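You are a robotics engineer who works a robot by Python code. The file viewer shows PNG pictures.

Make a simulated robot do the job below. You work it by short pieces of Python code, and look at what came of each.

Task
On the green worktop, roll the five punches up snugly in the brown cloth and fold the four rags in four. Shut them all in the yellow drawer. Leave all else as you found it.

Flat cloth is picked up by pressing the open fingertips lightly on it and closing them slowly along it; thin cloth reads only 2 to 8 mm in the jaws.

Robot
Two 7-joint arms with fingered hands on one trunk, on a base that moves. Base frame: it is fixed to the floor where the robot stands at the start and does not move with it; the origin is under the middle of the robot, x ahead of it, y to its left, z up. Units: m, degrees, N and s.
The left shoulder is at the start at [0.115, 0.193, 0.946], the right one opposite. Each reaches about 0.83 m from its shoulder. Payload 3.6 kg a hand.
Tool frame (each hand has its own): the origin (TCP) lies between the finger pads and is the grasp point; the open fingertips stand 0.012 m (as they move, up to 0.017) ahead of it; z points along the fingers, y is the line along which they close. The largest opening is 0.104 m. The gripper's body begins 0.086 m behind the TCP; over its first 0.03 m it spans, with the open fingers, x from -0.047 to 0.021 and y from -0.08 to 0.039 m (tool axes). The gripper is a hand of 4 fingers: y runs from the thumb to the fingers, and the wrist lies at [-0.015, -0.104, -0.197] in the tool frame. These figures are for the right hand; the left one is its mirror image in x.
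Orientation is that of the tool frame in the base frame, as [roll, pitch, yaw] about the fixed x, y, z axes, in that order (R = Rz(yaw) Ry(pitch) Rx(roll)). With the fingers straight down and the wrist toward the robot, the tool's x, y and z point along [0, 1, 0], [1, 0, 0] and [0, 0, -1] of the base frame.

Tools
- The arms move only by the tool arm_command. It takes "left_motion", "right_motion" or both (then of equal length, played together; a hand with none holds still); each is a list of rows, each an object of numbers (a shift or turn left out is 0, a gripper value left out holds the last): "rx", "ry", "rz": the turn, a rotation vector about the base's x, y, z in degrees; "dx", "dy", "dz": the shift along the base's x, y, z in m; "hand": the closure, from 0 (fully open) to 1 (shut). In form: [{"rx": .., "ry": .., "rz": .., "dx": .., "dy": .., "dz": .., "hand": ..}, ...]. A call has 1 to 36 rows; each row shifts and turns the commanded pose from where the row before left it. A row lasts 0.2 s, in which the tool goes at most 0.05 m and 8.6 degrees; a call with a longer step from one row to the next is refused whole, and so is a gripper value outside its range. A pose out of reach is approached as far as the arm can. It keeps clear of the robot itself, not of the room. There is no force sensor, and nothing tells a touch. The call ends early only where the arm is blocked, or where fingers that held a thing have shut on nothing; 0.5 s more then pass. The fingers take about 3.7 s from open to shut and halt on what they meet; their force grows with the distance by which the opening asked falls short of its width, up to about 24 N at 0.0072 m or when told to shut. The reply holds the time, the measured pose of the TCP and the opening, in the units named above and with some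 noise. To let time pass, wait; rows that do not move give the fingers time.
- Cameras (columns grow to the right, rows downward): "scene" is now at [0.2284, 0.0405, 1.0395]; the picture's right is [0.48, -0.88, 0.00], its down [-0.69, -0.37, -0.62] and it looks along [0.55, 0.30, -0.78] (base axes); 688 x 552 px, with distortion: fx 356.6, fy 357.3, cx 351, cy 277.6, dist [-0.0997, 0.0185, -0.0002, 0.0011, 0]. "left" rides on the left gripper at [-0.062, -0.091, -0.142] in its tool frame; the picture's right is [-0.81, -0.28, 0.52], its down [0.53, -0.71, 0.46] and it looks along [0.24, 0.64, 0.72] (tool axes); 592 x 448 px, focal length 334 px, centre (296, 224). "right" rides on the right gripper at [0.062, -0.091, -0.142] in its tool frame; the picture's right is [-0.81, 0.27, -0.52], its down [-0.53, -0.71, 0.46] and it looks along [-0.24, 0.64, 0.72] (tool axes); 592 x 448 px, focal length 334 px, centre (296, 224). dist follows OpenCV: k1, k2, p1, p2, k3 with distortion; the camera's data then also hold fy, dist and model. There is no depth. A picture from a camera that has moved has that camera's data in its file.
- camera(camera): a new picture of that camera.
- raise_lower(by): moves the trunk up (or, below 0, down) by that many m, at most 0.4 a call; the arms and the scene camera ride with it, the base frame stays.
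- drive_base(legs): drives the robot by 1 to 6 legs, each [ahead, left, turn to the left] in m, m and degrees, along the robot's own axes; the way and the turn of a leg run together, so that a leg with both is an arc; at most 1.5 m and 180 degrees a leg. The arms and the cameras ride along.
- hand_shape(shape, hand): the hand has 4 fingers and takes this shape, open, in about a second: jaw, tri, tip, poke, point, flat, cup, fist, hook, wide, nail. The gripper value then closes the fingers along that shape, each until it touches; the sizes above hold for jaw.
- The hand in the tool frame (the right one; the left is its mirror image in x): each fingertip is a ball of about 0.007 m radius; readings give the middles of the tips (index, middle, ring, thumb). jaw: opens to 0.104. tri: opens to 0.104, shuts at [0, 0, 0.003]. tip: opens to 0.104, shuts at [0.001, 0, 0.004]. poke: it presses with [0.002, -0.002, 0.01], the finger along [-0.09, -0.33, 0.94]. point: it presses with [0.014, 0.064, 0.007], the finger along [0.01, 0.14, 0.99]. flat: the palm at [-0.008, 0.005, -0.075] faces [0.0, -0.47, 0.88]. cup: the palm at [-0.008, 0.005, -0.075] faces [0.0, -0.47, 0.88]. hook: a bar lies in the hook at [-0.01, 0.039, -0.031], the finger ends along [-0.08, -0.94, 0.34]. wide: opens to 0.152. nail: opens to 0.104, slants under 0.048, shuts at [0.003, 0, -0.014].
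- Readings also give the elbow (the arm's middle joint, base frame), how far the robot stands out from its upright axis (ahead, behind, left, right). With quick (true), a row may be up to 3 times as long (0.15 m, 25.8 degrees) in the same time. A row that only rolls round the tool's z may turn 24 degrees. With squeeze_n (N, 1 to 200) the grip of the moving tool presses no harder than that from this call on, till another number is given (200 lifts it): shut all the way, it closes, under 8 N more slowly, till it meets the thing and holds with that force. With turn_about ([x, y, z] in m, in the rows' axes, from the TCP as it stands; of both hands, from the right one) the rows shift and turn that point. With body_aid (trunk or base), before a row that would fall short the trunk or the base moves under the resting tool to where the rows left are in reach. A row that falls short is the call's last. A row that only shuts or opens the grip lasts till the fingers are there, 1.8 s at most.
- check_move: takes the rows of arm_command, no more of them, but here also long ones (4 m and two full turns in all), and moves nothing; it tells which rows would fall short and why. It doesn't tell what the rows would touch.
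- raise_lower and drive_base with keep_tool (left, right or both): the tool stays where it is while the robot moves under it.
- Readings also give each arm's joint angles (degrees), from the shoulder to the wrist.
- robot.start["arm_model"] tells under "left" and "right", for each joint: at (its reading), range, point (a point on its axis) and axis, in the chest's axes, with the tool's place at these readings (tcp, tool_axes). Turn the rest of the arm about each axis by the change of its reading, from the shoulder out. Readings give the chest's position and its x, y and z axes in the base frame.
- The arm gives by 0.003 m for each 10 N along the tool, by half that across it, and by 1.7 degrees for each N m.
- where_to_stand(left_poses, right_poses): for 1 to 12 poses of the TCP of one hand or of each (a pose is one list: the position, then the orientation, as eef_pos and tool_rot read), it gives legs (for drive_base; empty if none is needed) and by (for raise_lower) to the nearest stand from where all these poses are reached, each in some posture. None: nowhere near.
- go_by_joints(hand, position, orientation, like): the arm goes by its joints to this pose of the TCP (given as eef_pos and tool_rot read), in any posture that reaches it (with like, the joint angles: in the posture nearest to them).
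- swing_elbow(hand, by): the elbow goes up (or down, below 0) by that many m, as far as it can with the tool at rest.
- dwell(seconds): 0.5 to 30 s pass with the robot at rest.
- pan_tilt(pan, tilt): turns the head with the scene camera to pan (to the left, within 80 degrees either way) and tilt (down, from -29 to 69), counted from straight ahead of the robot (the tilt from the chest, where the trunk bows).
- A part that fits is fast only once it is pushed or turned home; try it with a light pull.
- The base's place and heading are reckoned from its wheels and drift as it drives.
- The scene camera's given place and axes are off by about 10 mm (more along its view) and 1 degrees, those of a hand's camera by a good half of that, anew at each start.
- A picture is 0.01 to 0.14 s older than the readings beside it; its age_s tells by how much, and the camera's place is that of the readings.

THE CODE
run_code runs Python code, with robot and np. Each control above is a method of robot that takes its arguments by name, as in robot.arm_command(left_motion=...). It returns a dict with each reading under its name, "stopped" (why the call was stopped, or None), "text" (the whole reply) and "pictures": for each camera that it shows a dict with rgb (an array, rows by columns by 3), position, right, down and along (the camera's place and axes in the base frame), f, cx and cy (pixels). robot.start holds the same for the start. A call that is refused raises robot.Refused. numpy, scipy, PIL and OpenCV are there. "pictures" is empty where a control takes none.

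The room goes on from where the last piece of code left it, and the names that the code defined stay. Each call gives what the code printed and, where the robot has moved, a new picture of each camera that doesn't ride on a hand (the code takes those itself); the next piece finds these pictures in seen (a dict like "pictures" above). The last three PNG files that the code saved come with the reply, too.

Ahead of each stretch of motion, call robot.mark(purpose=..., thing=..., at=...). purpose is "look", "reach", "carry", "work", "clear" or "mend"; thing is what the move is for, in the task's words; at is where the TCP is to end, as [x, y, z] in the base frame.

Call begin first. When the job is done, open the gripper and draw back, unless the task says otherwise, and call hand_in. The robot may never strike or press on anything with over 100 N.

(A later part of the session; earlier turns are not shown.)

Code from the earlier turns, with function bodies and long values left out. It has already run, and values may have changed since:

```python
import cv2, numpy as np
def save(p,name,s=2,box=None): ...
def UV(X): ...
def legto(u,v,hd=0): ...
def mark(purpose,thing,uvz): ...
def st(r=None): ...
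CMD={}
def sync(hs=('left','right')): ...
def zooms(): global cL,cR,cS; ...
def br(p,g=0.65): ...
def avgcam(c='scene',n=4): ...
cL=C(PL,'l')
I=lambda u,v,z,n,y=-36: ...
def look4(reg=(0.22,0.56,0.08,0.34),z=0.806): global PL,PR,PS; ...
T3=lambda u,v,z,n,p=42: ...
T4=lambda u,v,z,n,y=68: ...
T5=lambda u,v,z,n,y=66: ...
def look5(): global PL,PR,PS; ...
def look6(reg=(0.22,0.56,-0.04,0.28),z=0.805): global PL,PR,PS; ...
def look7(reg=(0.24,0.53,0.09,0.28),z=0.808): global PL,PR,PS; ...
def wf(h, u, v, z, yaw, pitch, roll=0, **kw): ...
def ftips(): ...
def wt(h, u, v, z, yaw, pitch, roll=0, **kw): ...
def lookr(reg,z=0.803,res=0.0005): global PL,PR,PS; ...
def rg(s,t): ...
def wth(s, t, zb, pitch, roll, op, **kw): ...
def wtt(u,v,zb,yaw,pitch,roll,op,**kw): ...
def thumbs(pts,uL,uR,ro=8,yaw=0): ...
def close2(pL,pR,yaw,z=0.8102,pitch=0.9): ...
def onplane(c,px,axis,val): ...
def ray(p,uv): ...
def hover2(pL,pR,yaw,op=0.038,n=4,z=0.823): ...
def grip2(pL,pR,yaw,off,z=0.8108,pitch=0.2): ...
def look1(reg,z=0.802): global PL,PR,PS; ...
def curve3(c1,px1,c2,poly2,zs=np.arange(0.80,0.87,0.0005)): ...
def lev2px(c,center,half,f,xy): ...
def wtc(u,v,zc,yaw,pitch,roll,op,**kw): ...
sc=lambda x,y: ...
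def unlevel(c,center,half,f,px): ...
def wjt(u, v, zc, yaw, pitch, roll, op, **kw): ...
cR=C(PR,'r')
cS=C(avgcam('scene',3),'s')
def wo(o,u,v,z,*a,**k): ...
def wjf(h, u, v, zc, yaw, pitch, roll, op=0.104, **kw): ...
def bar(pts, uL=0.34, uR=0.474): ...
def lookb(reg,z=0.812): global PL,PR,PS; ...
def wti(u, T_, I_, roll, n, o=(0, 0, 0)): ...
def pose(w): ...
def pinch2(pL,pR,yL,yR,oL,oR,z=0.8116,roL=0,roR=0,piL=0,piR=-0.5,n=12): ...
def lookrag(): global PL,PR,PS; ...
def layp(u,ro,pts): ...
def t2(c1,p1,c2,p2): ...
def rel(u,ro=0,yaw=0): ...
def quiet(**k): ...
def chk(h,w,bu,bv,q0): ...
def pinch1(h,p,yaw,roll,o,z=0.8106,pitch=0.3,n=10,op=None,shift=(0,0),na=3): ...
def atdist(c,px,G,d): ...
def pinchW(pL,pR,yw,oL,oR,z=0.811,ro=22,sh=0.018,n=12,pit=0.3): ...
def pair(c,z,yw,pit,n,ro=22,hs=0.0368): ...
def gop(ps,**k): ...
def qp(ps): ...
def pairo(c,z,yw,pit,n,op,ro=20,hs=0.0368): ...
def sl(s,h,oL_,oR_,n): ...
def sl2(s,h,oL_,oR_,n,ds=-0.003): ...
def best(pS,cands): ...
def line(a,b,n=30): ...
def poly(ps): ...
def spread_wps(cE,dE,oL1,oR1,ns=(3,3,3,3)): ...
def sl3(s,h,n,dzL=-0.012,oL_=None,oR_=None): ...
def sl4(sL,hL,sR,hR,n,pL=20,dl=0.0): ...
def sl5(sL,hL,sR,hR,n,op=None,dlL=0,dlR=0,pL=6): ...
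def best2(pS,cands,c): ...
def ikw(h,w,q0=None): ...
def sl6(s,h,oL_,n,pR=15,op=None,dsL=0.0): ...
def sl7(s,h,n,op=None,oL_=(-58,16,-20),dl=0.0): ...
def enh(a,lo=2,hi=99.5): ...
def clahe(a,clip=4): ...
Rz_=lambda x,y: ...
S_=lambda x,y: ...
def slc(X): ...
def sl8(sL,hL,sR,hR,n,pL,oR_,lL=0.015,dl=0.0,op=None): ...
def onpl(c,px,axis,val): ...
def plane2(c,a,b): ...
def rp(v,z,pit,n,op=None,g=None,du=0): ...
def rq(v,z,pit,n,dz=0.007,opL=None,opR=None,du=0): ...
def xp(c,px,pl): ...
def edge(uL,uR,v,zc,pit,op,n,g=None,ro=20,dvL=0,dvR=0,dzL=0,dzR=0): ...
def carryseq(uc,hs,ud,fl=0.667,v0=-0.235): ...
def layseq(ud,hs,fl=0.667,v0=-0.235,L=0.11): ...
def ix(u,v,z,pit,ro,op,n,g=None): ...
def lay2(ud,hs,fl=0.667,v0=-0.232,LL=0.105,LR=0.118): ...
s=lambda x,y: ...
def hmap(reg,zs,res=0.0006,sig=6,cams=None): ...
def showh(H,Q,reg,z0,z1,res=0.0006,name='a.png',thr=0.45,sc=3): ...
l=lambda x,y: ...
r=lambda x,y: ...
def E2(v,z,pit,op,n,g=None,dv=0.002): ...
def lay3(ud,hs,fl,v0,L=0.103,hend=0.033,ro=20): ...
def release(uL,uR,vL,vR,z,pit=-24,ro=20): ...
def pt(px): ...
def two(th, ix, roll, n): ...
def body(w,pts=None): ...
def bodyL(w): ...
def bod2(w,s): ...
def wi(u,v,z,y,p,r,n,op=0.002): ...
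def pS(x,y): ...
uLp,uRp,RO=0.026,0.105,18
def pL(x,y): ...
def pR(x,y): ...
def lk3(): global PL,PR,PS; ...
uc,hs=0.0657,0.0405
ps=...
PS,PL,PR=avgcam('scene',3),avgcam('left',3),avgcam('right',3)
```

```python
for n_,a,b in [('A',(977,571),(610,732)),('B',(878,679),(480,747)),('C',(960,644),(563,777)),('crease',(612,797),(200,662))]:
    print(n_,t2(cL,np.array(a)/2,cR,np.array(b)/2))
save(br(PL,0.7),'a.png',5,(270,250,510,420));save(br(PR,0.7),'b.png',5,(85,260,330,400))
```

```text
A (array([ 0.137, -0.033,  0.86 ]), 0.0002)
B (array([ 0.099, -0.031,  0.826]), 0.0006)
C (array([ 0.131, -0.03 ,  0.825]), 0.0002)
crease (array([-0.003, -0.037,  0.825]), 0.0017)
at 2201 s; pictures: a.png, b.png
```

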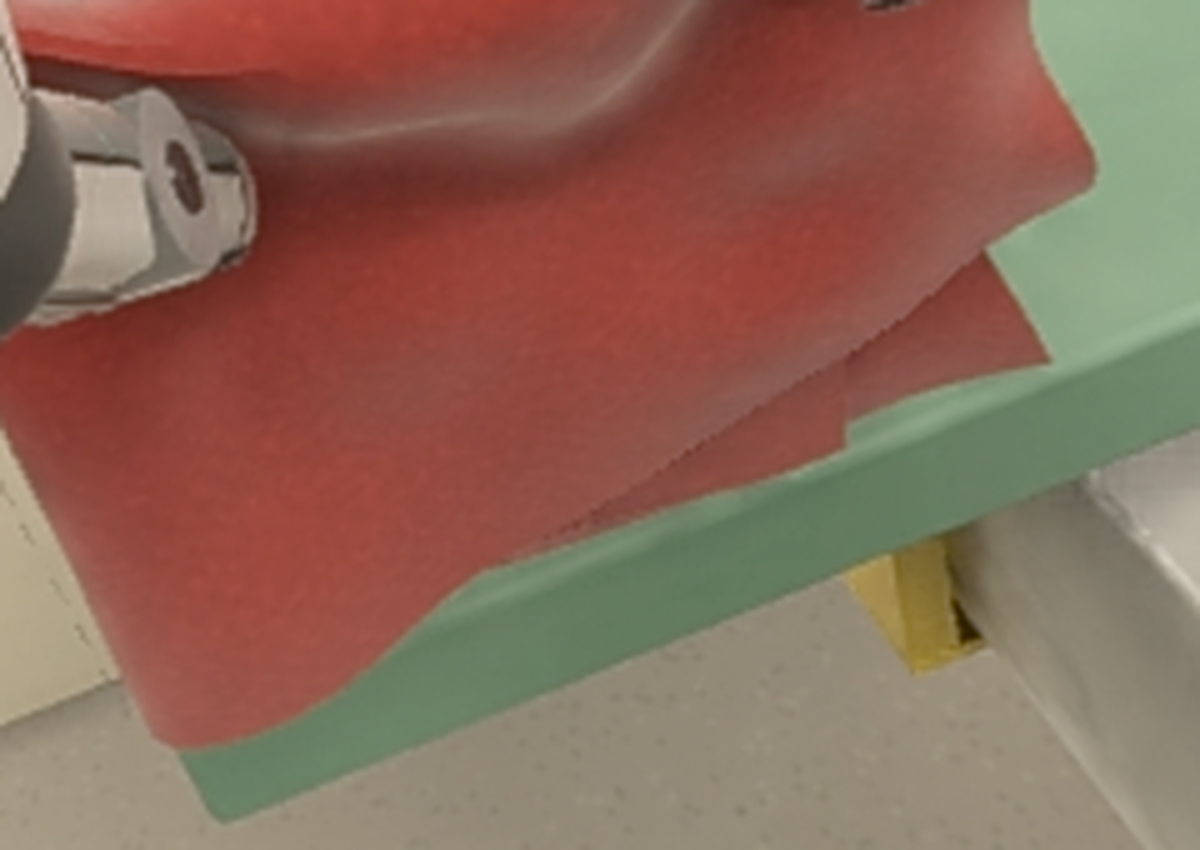

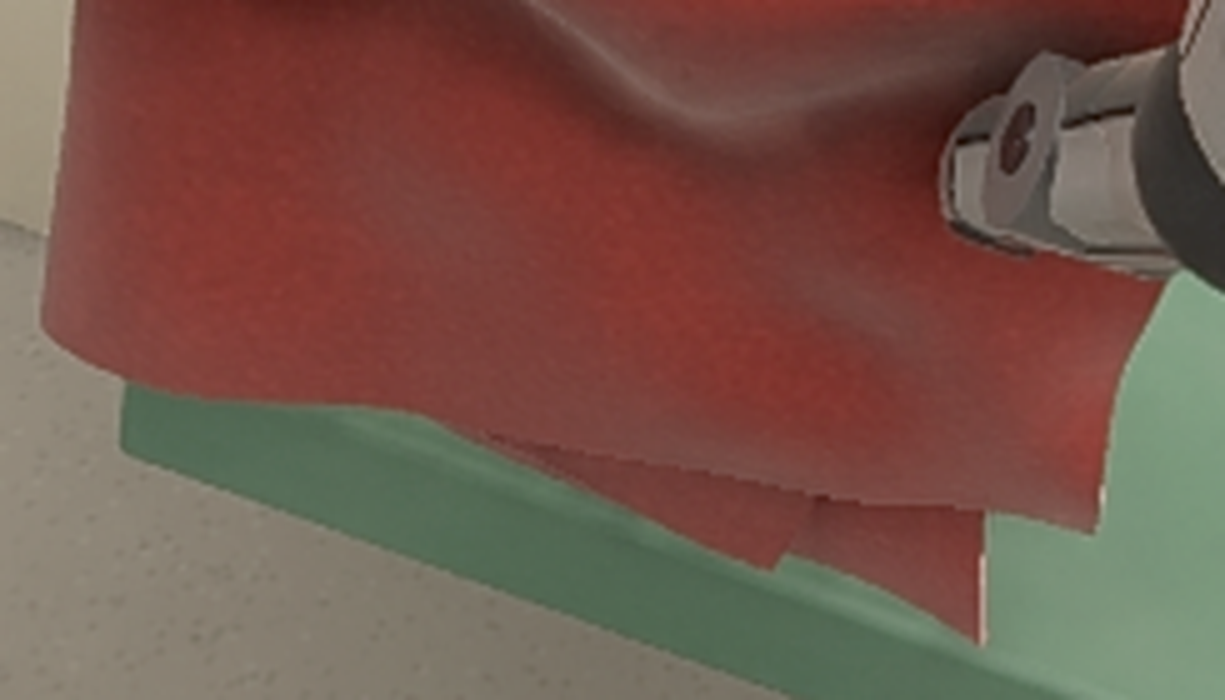

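```python
PS,PL,PR=avgcam('scene',10),avgcam('left',10),avgcam('right',10);zooms()
save(br(PL,0.7),'a.png',9,(390,160,510,350));save(br(PR,0.7),'b.png',10,(220,290,335,400));save(br(PS,0.6),'c.png',14,(300,280,385,340))
```

```text
at 2201 s; pictures: a.png, b.png, c.png
```

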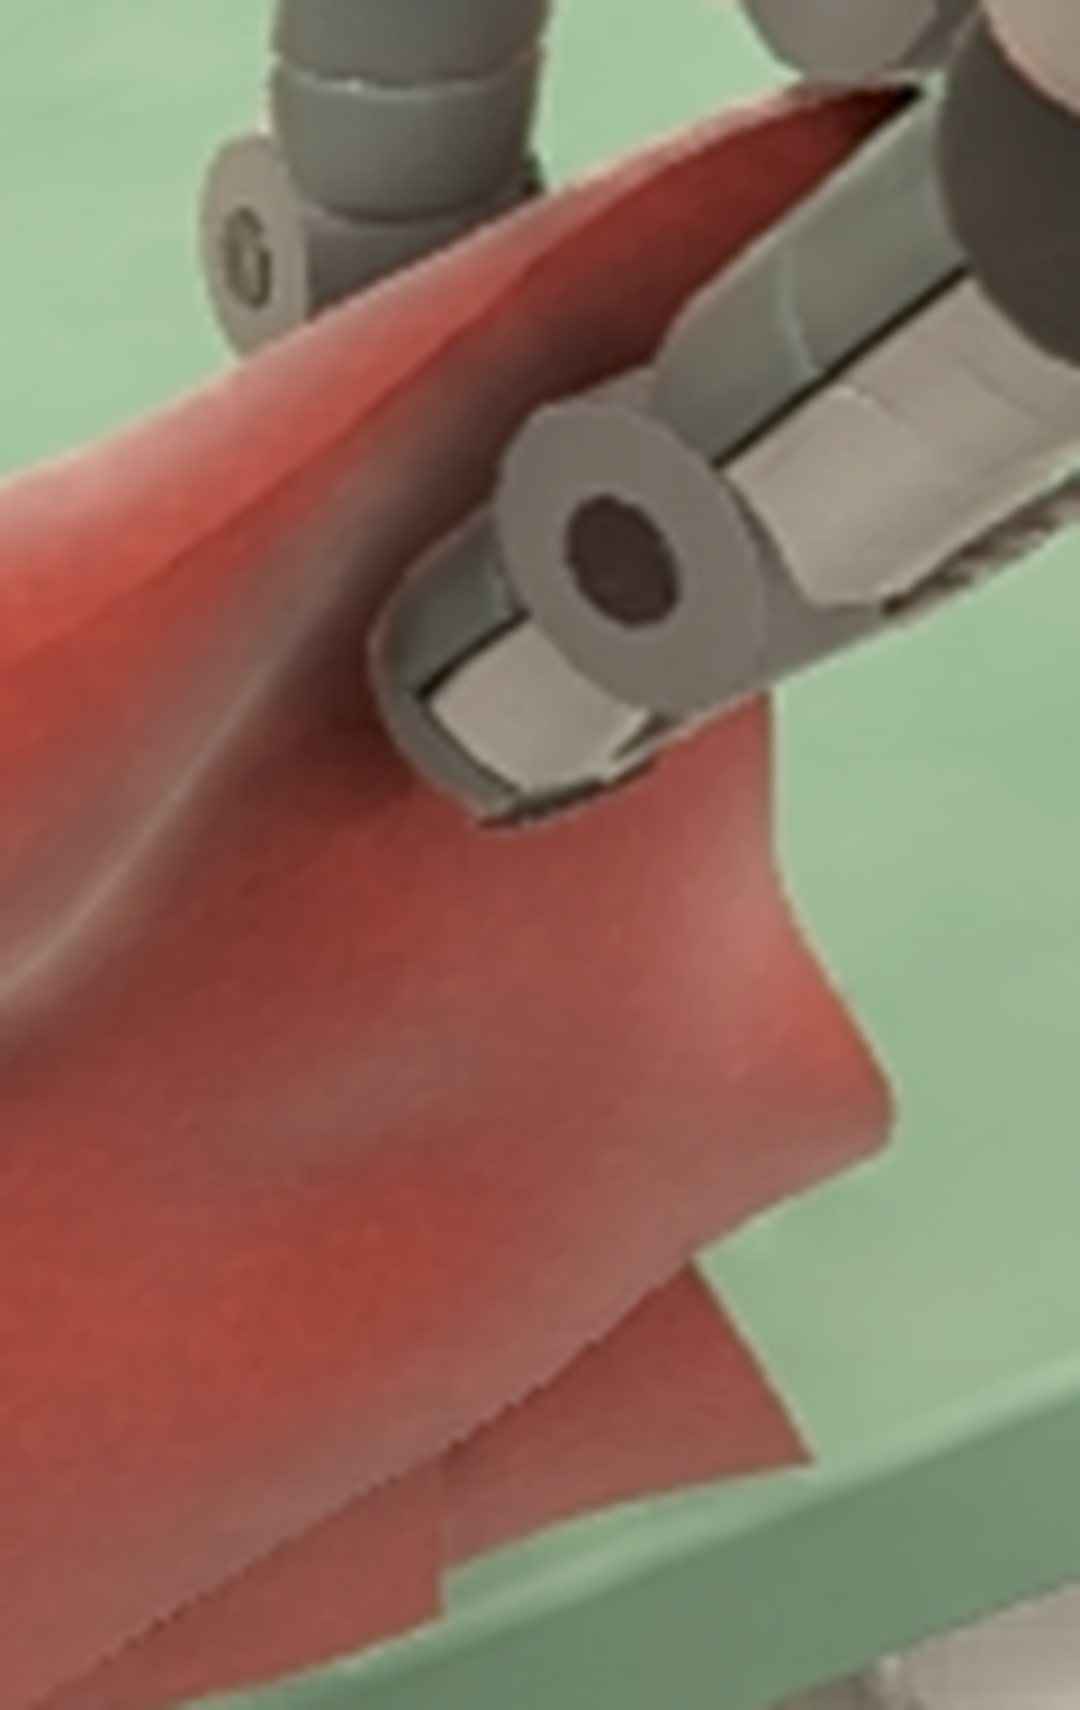

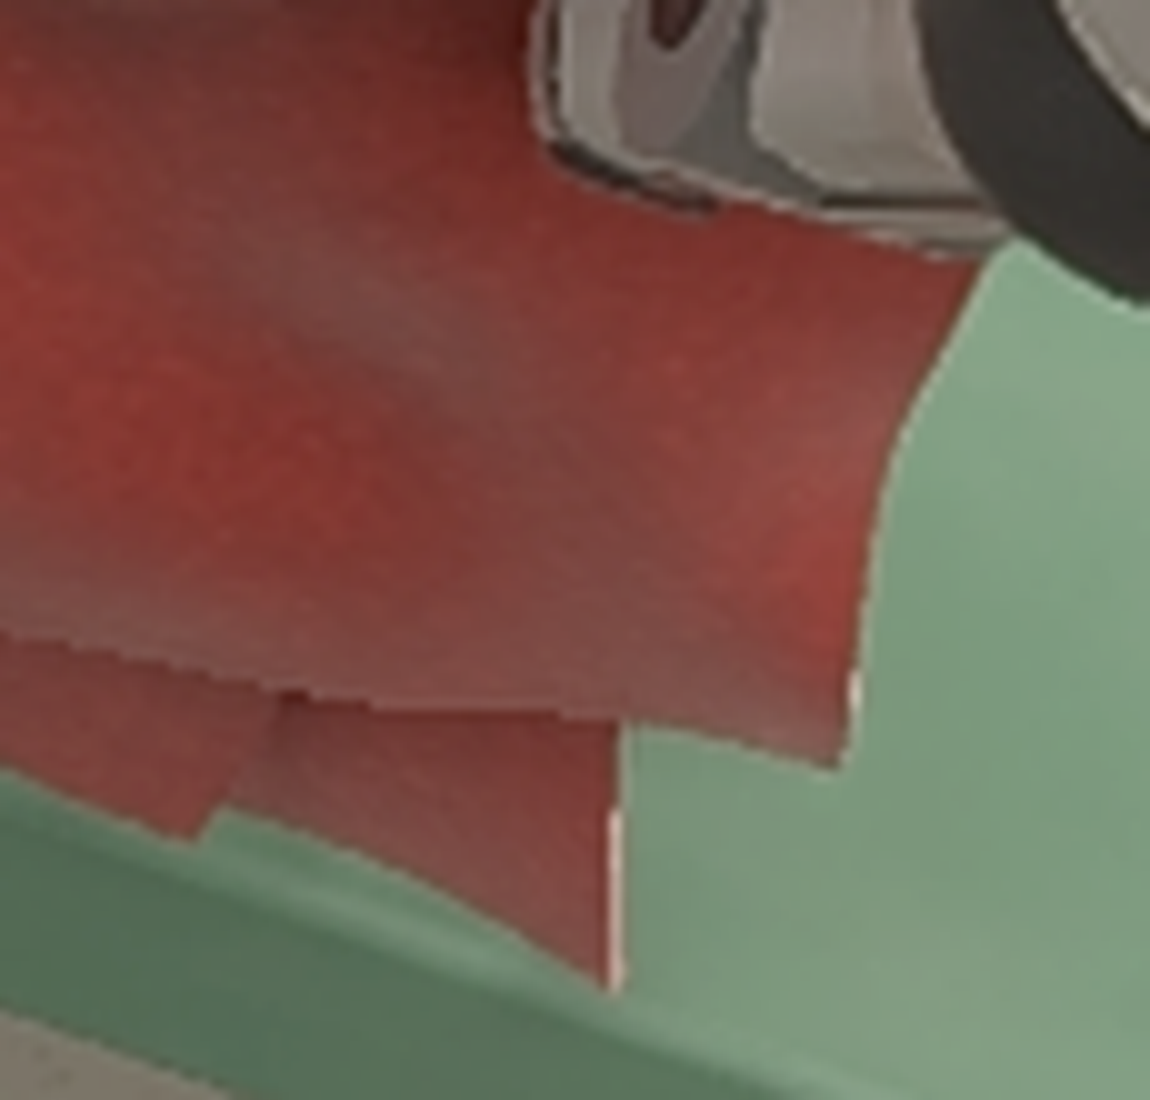

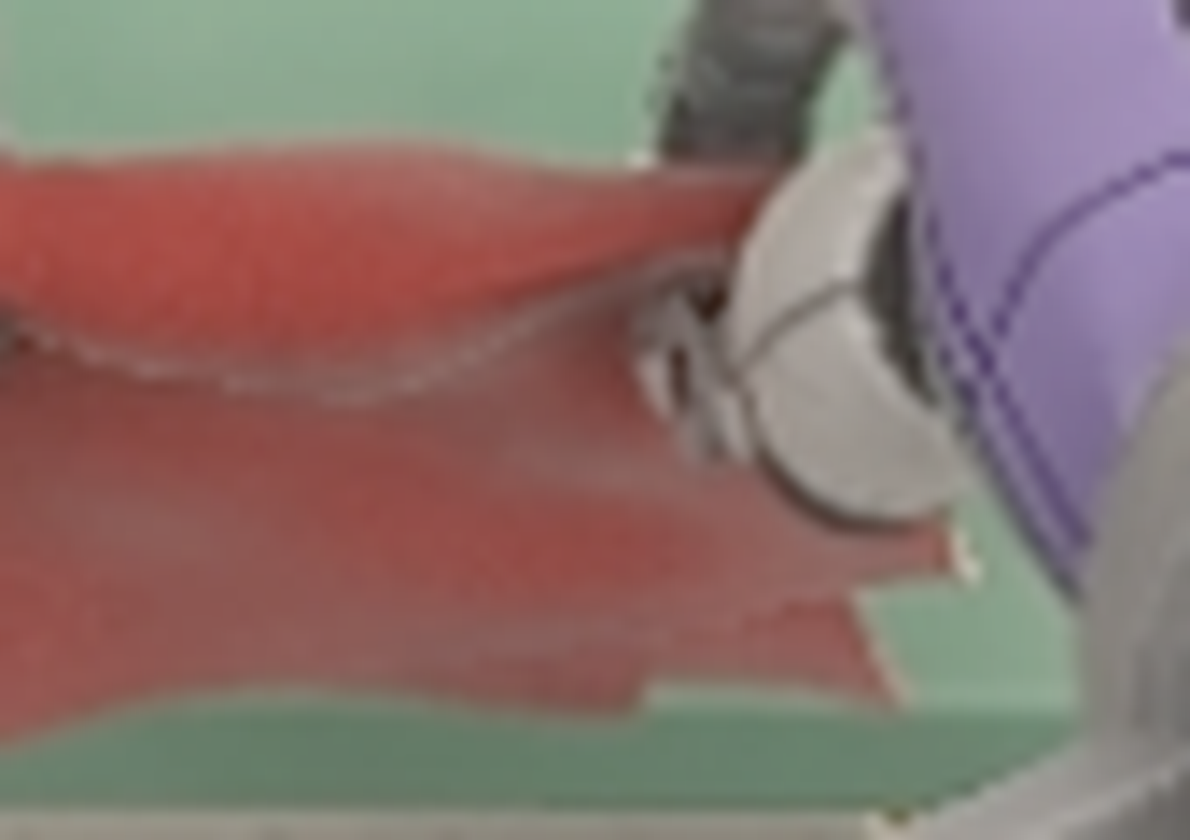

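```python
def curve3(ca,pa,cb,pb):
    pb=np.array(pb,float);s=np.linspace(0,len(pb)-1,200);B=np.c_[np.interp(s,range(len(pb)),pb[:,0]),np.interp(s,range(len(pb)),pb[:,1])]
    out=[]
    for a in pa:
        r=[t2(ca,a,cb,b) for b in B];i=int(np.argmin([x[1] for x in r]));out.append((r[i][0].tolist(),r[i][1],i))
    return out
a=lambda x,y:(390+x/9,160+y/9);b=lambda x,y:(220+x/10,290+y/10);s_=lambda x,y:(300+x/14,280+y/14)
print('edge4',curve3(cL,[a(772,700),a(775,850),a(830,975),a(892,1100),a(885,1145)],cR,[b(1060,130),b(990,262),b(910,410),b(875,520),b(858,660),b(843,765)]))
print('edge1',curve3(cL,[a(698,1260),a(755,1360),a(815,1462)],cR,[b(622,720),b(620,850),b(618,992)]))
print('spine end',[onpl(cL,a(918,92),1,v).tolist() for v in (-0.04,-0.05,-0.06)])
print('hem4',curve3(cL,[a(700,1255),a(560,1370),a(445,1450),a(200,1605),a(30,1705)],cS,[s_(960,575),s_(850,590),s_(700,615),s_(560,632),s_(420,665),s_(300,690)]))
print('hem4 LR',curve3(cL,[a(700,1255),a(560,1370),a(445,1450),a(200,1605),a(30,1705)],cR,[b(843,768),b(700,732),b(620,720),b(400,708),b(280,690),b(0,635),b(-380,560)]))
```

```text
edge4 [([0.129, -0.037, 0.905], 0.0001, 48), ([0.129, -0.035, 0.89], 0.0001, 86), ([0.131, -0.037, 0.88], 0.0, 135), ([0.134, -0.038, 0.867], 0.0, 185), ([0.137, -0.033, 0.858], 0.0003, 199)]
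edge1 [([0.122, -0.032, 0.853], 0.0, 8), ([0.127, -0.031, 0.839], 0.0, 107), ([0.131, -0.03, 0.824], 0.0002, 199)]
spine end [[0.139, -0.04, 0.945], [0.132, -0.05, 0.9511], [0.125, -0.06, 0.9572]]
hem4 [([0.121, -0.036, 0.857], 0.0, 41), ([0.115, -0.024, 0.838], 0.0, 56), ([0.105, -0.023, 0.832], 0.0, 78), ([0.082, -0.025, 0.829], 0.0, 133), ([0.063, -0.045, 0.851], 0.0, 189)]
hem4 LR [([0.12, -0.036, 0.858], 0.0, 69), ([0.108, -0.039, 0.855], 0.0, 99), ([0.096, -0.044, 0.858], 0.0, 139), ([0.074, -0.052, 0.863], 0.0, 177), ([0.062, -0.051, 0.858], 0.0, 194)]
at 2201 s; pictures: none, as the robot has not moved
```

```python
lg=legto(0.29,-0.5202); print(lg)
R=robot.drive_base(legs=[lg]);print(R['stopped']);sync();st();ftips()
print(CMD['left'][2],CMD['right'][2],UV(CMD['left'][0]),UV(CMD['right'][0]))
PS,PL,PR=avgcam('scene',3),avgcam('left',3),avgcam('right',3);zooms()
save(np.hstack([br(PL,0.8)['rgb'],br(PR,0.8)['rgb']]),'a.png',1.5)
```

```text
[-0.0006171350835912082, -0.1908253094413887, -0.39872860143344724]
None
left uvz [ 0.2203 -0.0456  0.9318] ypr [-0.3 22.  18.1] open 0.0041 tip q [ 56.  49. -68. 128.  -4. -60.  87.] elb [-0.12 -0.33  1.07]
right uvz [ 0.3011 -0.0453  0.9327] ypr [ -0.1  22.2 -17.8] open 0.0 tip q [ 45.  32. -56. 125.  -8. -68.  72.] elb [ 0.63 -0.34  1.  ]
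t 2203.1 base [ 0.2907 -0.515 ] 0.1 chest [ 0.2906 -0.4863  1.2489]
left [[0.2228, -0.0375, 0.9313], [0.1938, -0.0665, 0.9789], [0.1757, -0.0692, 0.9815], [0.2211, -0.0523, 0.9275]]
right [[0.2983, -0.0384, 0.931], [0.3266, -0.067, 0.9804], [0.3456, -0.0692, 0.9812], [0.2995, -0.0521, 0.9264]]
1.0 1.0 [ 0.2203 -0.0456  0.9318] [ 0.3011 -0.0453  0.9327]
at 2204 s; pictures: scene, a.png
```

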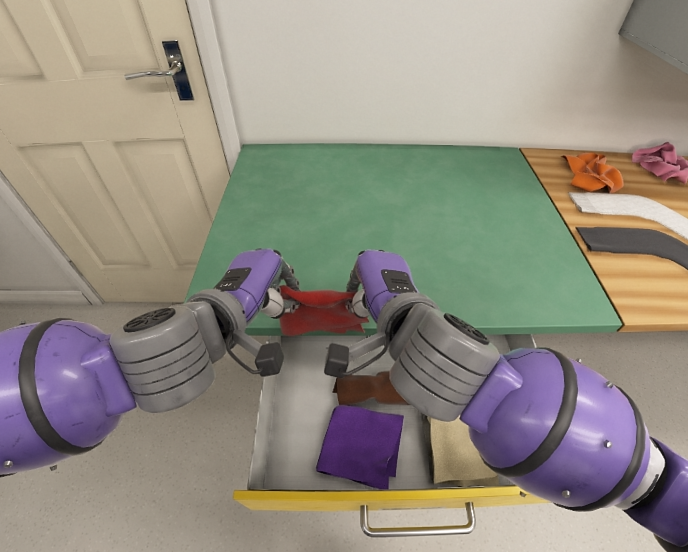

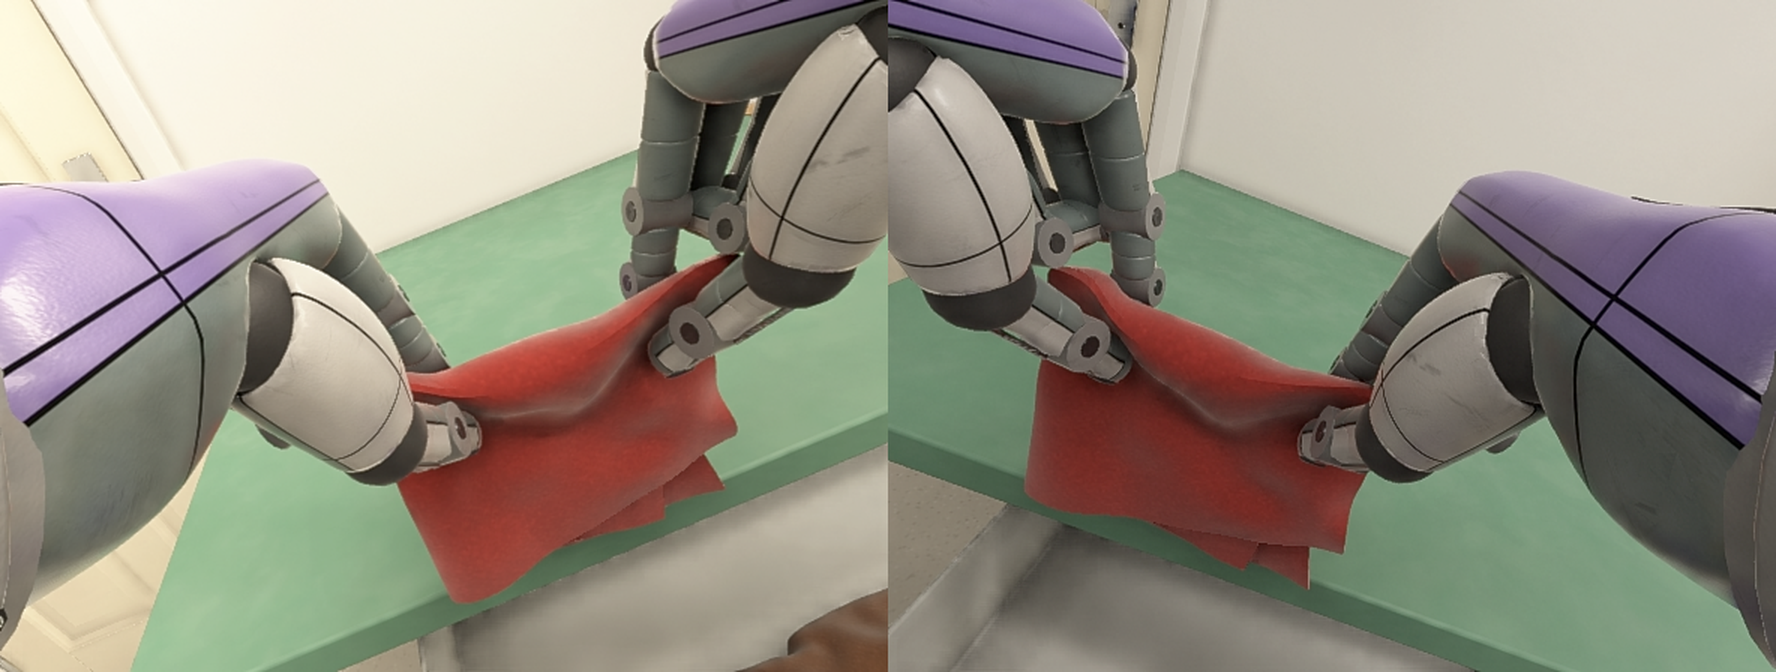

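```python
print('purple',[onpl(cS,p,2,0.666).tolist() for p in [(316,470),(388,489),(404,417),(338,406)]],'panel',[onpl(cS,p,2,0.768).tolist() for p in [(250,490),(400,490)]])
hs=0.0404;ud=0.322
ps=[pair((u,v),z,0,p,2,RO,hs) for u,v,z,p in [(0.277,-0.10,0.917,14),(0.30,-0.165,0.878,4),(0.318,-0.218,0.832,-4),(ud,-0.231,0.797,-7)]]
ly=lay3(ud,hs,0.668,-0.231,L=0.104,hend=0.033,ro=RO)
print(qp(ps+ly))
```

```text
purple [[0.2451, -0.2145, 0.666], [0.3668, -0.2425, 0.666], [0.4023, -0.1201, 0.666], [0.2789, -0.1008, 0.666]] panel [[0.162, -0.2648, 0.768], [0.3733, -0.2598, 0.768]]
(True, 'rows 19 in reach\n')
at 2204 s; pictures: scene
```

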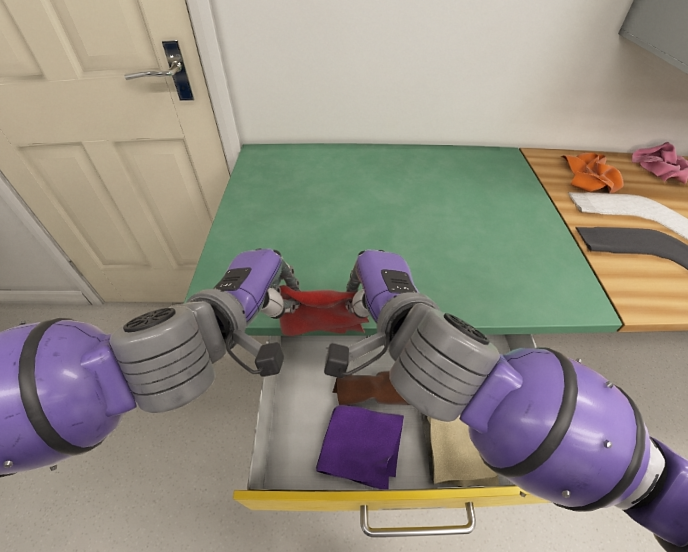

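```python
mark('carry','red rag',(0.282,-0.142,0.701))
gop(ps,squeeze_n=7);ftips()
PS,PL,PR=avgcam('scene',3),avgcam('left',3),avgcam('right',3);zooms()
save(br(PL,0.7),'a.png',2);save(br(PR,0.7),'b.png',2)
```

```text
left uvz [ 0.2831 -0.2312  0.7969] ypr [-0.  -7.1 17.9] open 0.0041 tip q [ 42.  39. -78. 129.  -0. -74.  92.] elb [-0.08 -0.37  1.  ]
right uvz [ 0.3633 -0.2311  0.797 ] ypr [  0.1  -7.  -18.3] open 0.0 tip q [ 24.  48. -58. 132.   3. -65.  79.] elb [ 0.7  -0.44  1.01]
t 2205.7 base [ 0.2911 -0.515 ] 0.1 chest [ 0.2916 -0.4862  1.2485]
 err left [ 1.5 -0.2 -0.1] tips z [0.7855 0.8414 0.845  0.7894]
 err right [ 0.9 -0.1  0. ] tips z [0.7851 0.842  0.8435 0.7878]
left [[0.2856, -0.2243, 0.7925], [0.2568, -0.2267, 0.8484], [0.2388, -0.2278, 0.852], [0.284, -0.2391, 0.7964]]
right [[0.3604, -0.2258, 0.7921], [0.3894, -0.2266, 0.849], [0.4084, -0.2281, 0.8505], [0.3617, -0.2401, 0.7948]]
at 2207 s; pictures: scene, a.png, b.png
```

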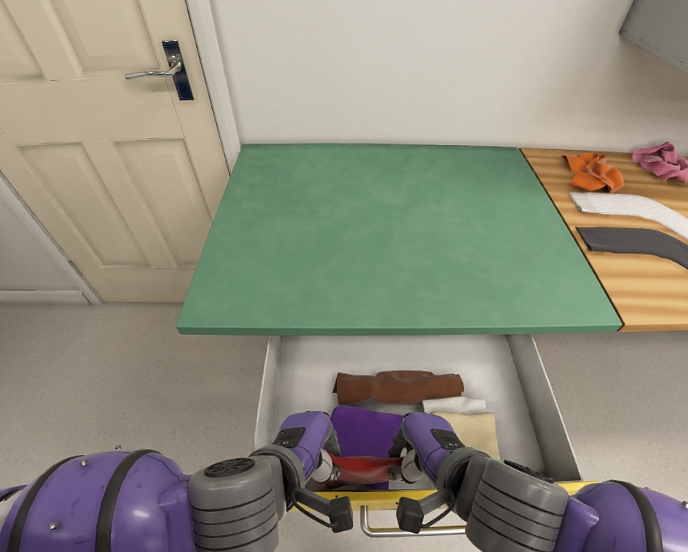

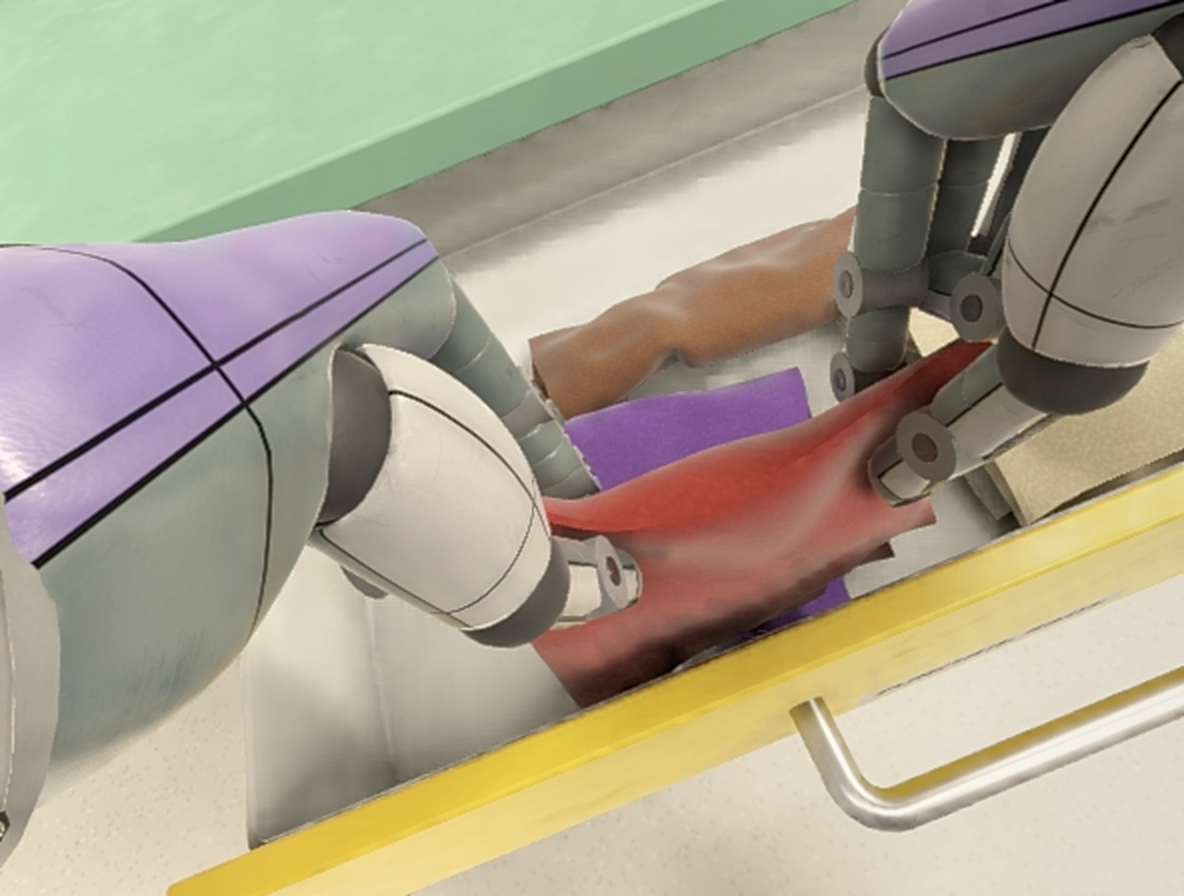

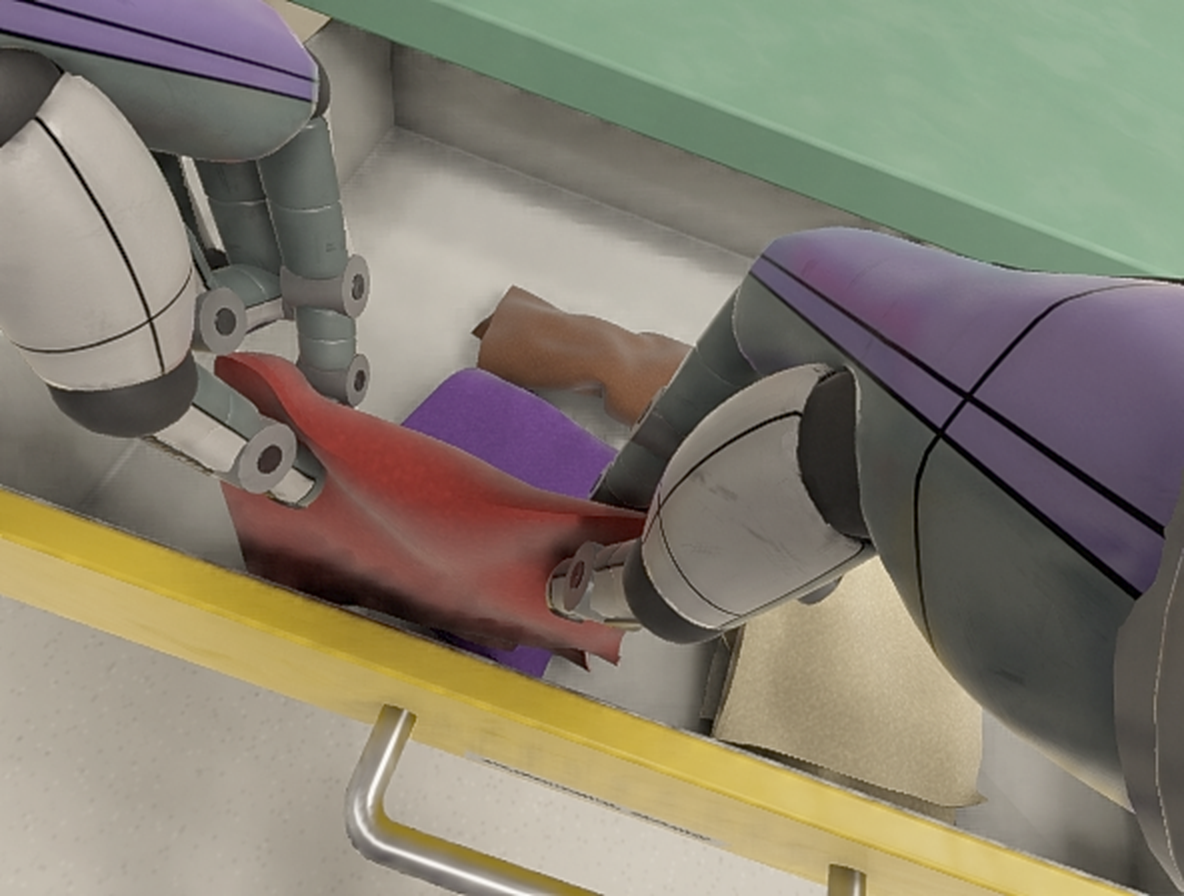

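```python
print('C',t2(cL,(446,278),cR,(294,334.5)),'A',t2(cL,(467,261),cR,(309.5,331)))
ly=lay3(ud,hs,0.667,-0.229,L=0.104,hend=0.034,ro=RO)
print([np.round(UV(p[0]['p']),3).tolist() for p in ly],qp(ly))
```

```text
C (array([ 0.384, -0.23 ,  0.689]), 0.0007) A (array([ 0.389, -0.236,  0.73 ]), 0.0013)
[[0.282, -0.227, 0.775], [0.282, -0.21, 0.762], [0.282, -0.187, 0.743], [0.282, -0.164, 0.723], [0.282, -0.148, 0.709], [0.282, -0.139, 0.701]] (True, 'rows 11 in reach\n')
at 2207 s; pictures: scene
```

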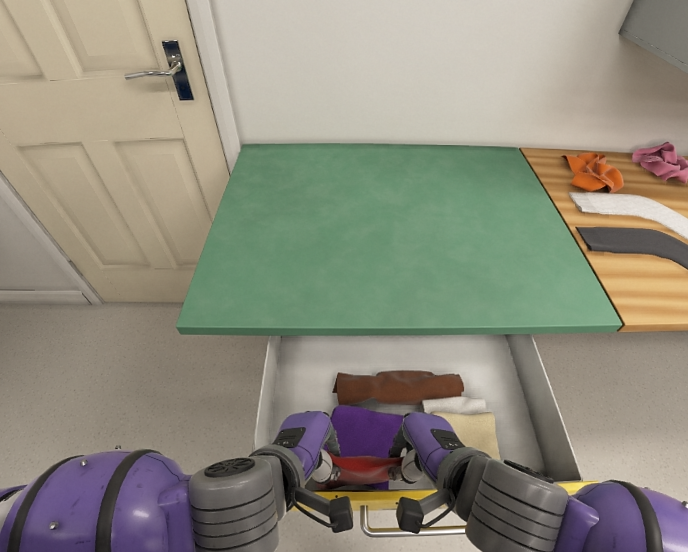

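```python
ly=[pair((ud,v),z,0,p,n,RO,hs) for v,z,p,n in [(-0.229,0.774,-7,2),(-0.206,0.766,-8,2),(-0.185,0.749,-13,2),(-0.163,0.727,-19,2),(-0.147,0.710,-24,2),(-0.138,0.701,-27,2)]]
print(qp(ly))
gop(ly,squeeze_n=7);ftips()
lookr((0.22,0.42,-0.26,-0.08),z=0.675,res=0.0004)
```

```text
(True, 'rows 12 in reach\n')
left uvz [ 0.2832 -0.1374  0.701 ] ypr [ -0.3 -26.7  18.3] open 0.0041 tip q [ 55.  28. -76.  88.  38. -56.  72.] elb [-0.02 -0.3   1.01]
right uvz [ 0.3628 -0.138   0.701 ] ypr [  0.3 -26.8 -18.2] open 0.0 tip q [ 45.  33. -61.  91.  39. -59.  58.] elb [ 0.63 -0.34  1.  ]
t 2209.4 base [ 0.2911 -0.515 ] 0.1 chest [ 0.2914 -0.4863  1.2492]
 err left [1.6 0.6 0. ] tips z [0.6876 0.7408 0.7446 0.6962]
 err right [0.4 0.  0. ] tips z [0.6876 0.7415 0.7434 0.695 ]
left [[0.2857, -0.1323, 0.6946], [0.2567, -0.1158, 0.7478], [0.2386, -0.1157, 0.7516], [0.284, -0.145, 0.7032]]
right [[0.36, -0.1347, 0.6946], [0.3887, -0.1161, 0.7485], [0.4077, -0.1169, 0.7504], [0.3613, -0.1472, 0.702]]
at 2210 s; pictures: scene, a.png, b.png, c.png
```

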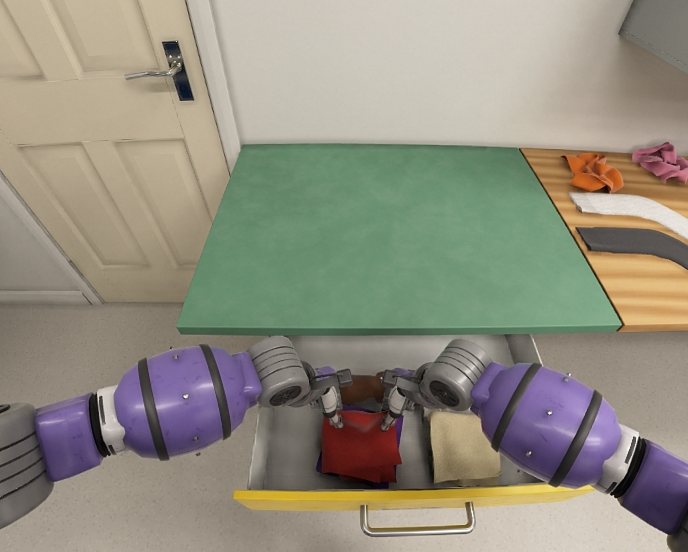

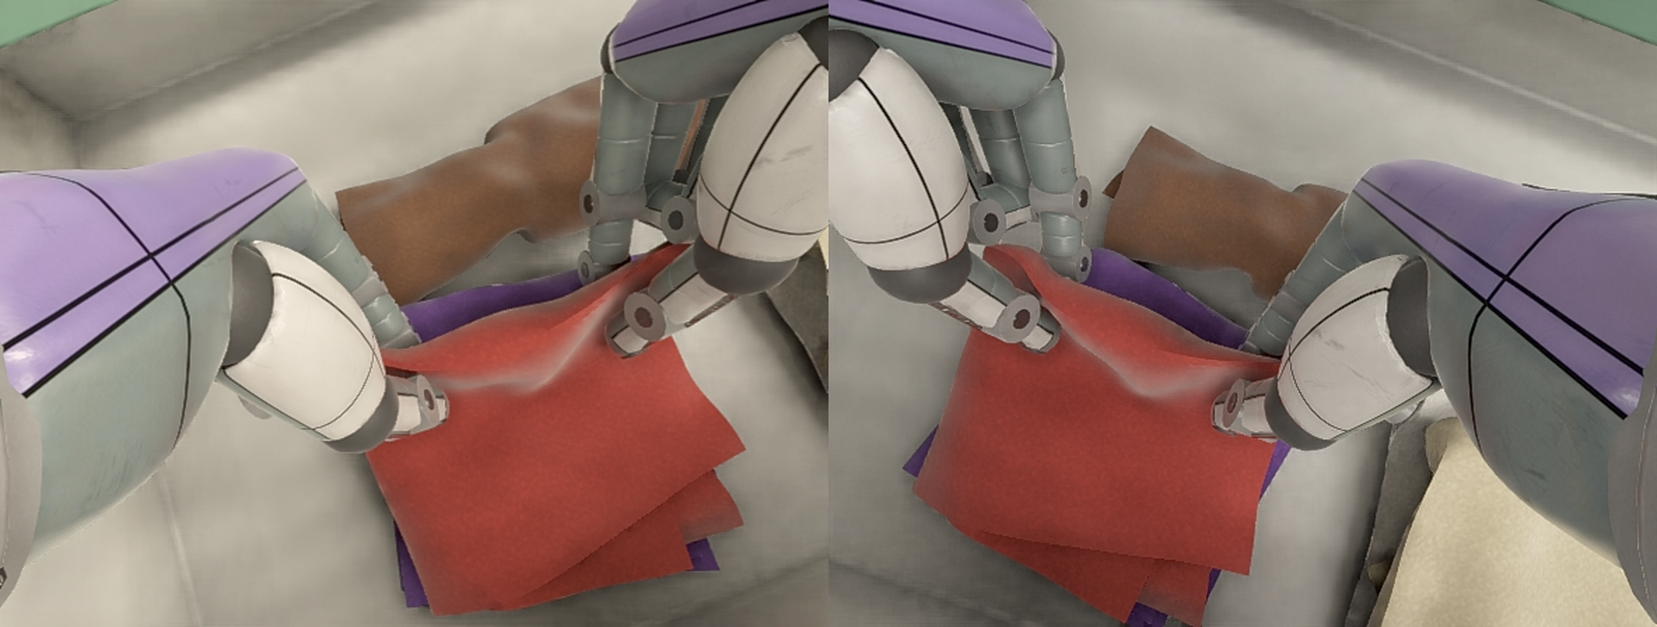

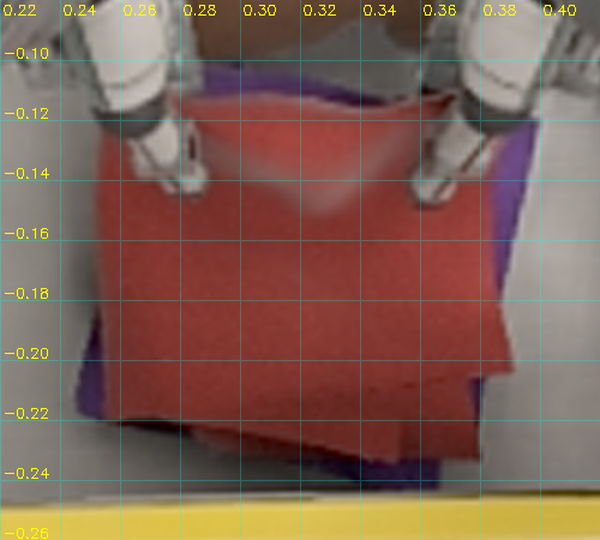

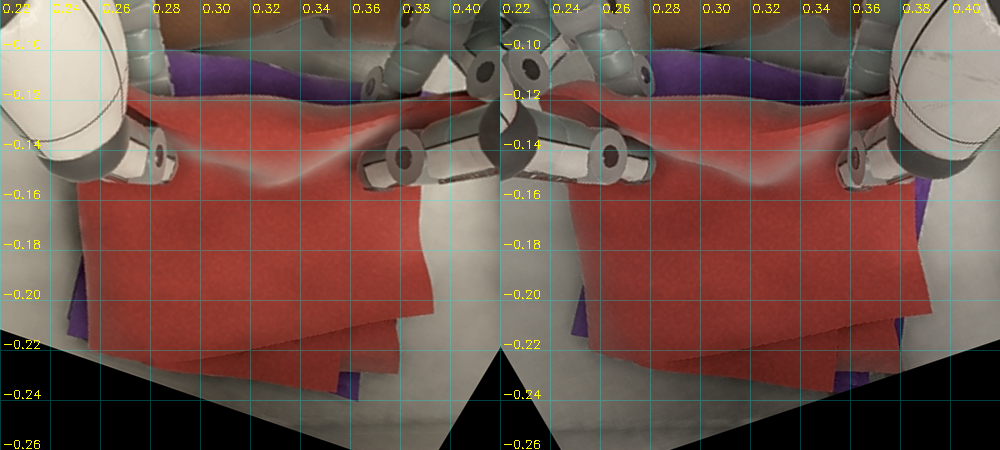

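```python
ps=release(0.2845,0.3597,-0.1325,-0.1335,0.694,pit=-26,ro=RO)
print(qp(ps))
mark('clear','red rag',(0.283,-0.137,0.772))
gop(ps,smooth=0,squeeze_n=7)
lookr((0.22,0.42,-0.26,-0.08),z=0.677,res=0.0004)
```

```text
(True, 'rows 14 in reach\n')
left uvz [ 0.2836 -0.1363  0.7723] ypr [  0.1 -11.8  17.9] open 0.0345 tip q [ 53.  35. -75. 110.  19. -64.  84.] elb [-0.05 -0.31  1.02]
right uvz [ 0.3618 -0.138   0.7721] ypr [  0.1 -11.7 -17.8] open 0.0351 tip q [ 40.  41. -59. 113.  22. -61.  70.] elb [ 0.67 -0.37  1.01]
t 2212.9 base [ 0.2911 -0.515 ] 0.1 chest [ 0.2915 -0.4861  1.2486]
 err left [ 0.2  0.  -0.2] tips z [0.7571 0.8073 0.811  0.7675]
 err right [ 1.  -0.7 -0.4] tips z [0.7558 0.8079 0.8104 0.7677]
at 2213 s; pictures: scene, a.png, b.png, c.png
```

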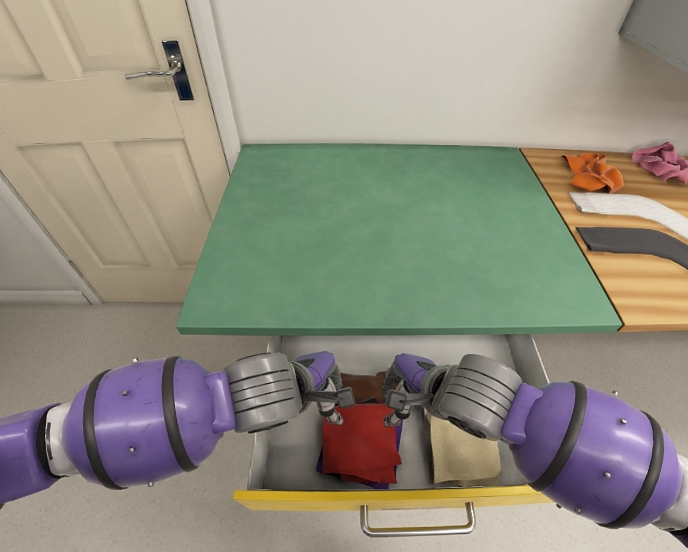

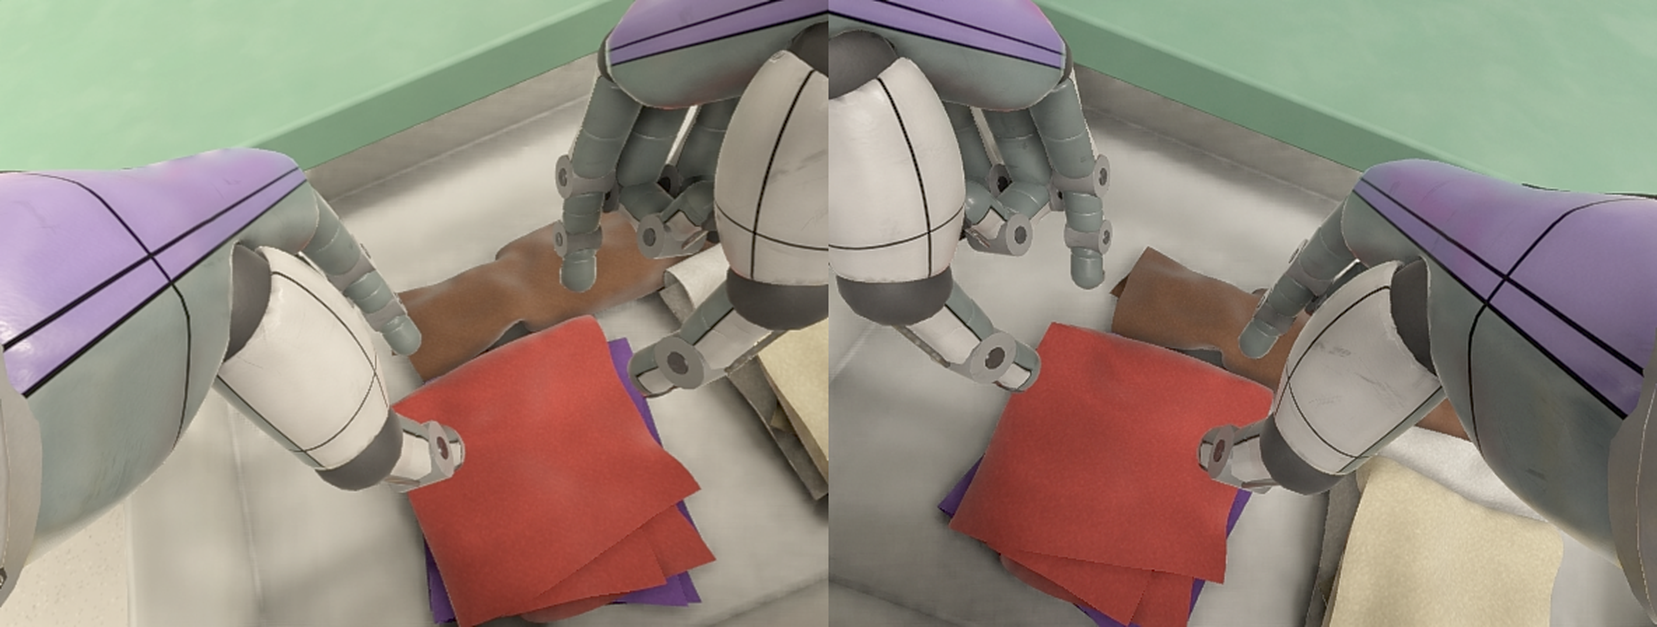

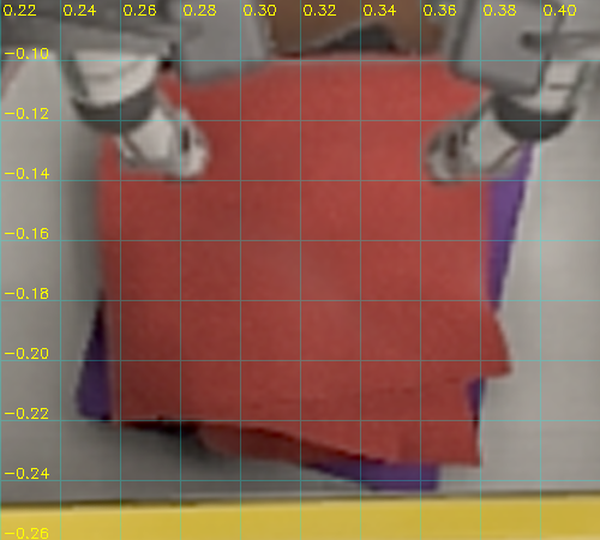

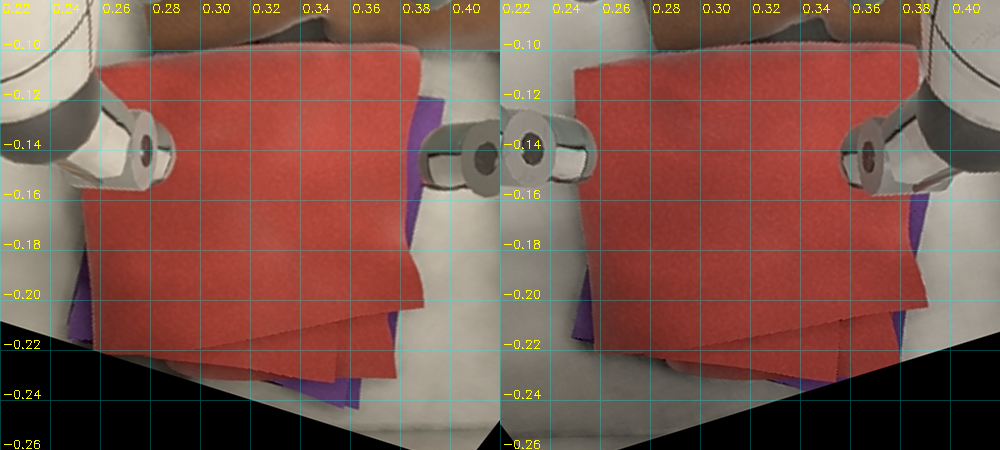

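```python
PL=avgcam('left',8);PR=avgcam('right',8);zooms()
reg=(0.23,0.41,-0.255,-0.085)
H,Q=hmap(reg,np.arange(0.654,0.72,0.0007),sig=7)
showh(H,Q,reg,0.655,0.71,name='a.png',thr=0.3)
save(br(PL,0.7),'b.png',5.5,(270,215,520,448));save(br(PR,0.7),'c.png',5.5,(65,215,330,448))
```

```text
at 2213 s; pictures: a.png, b.png, c.png
```

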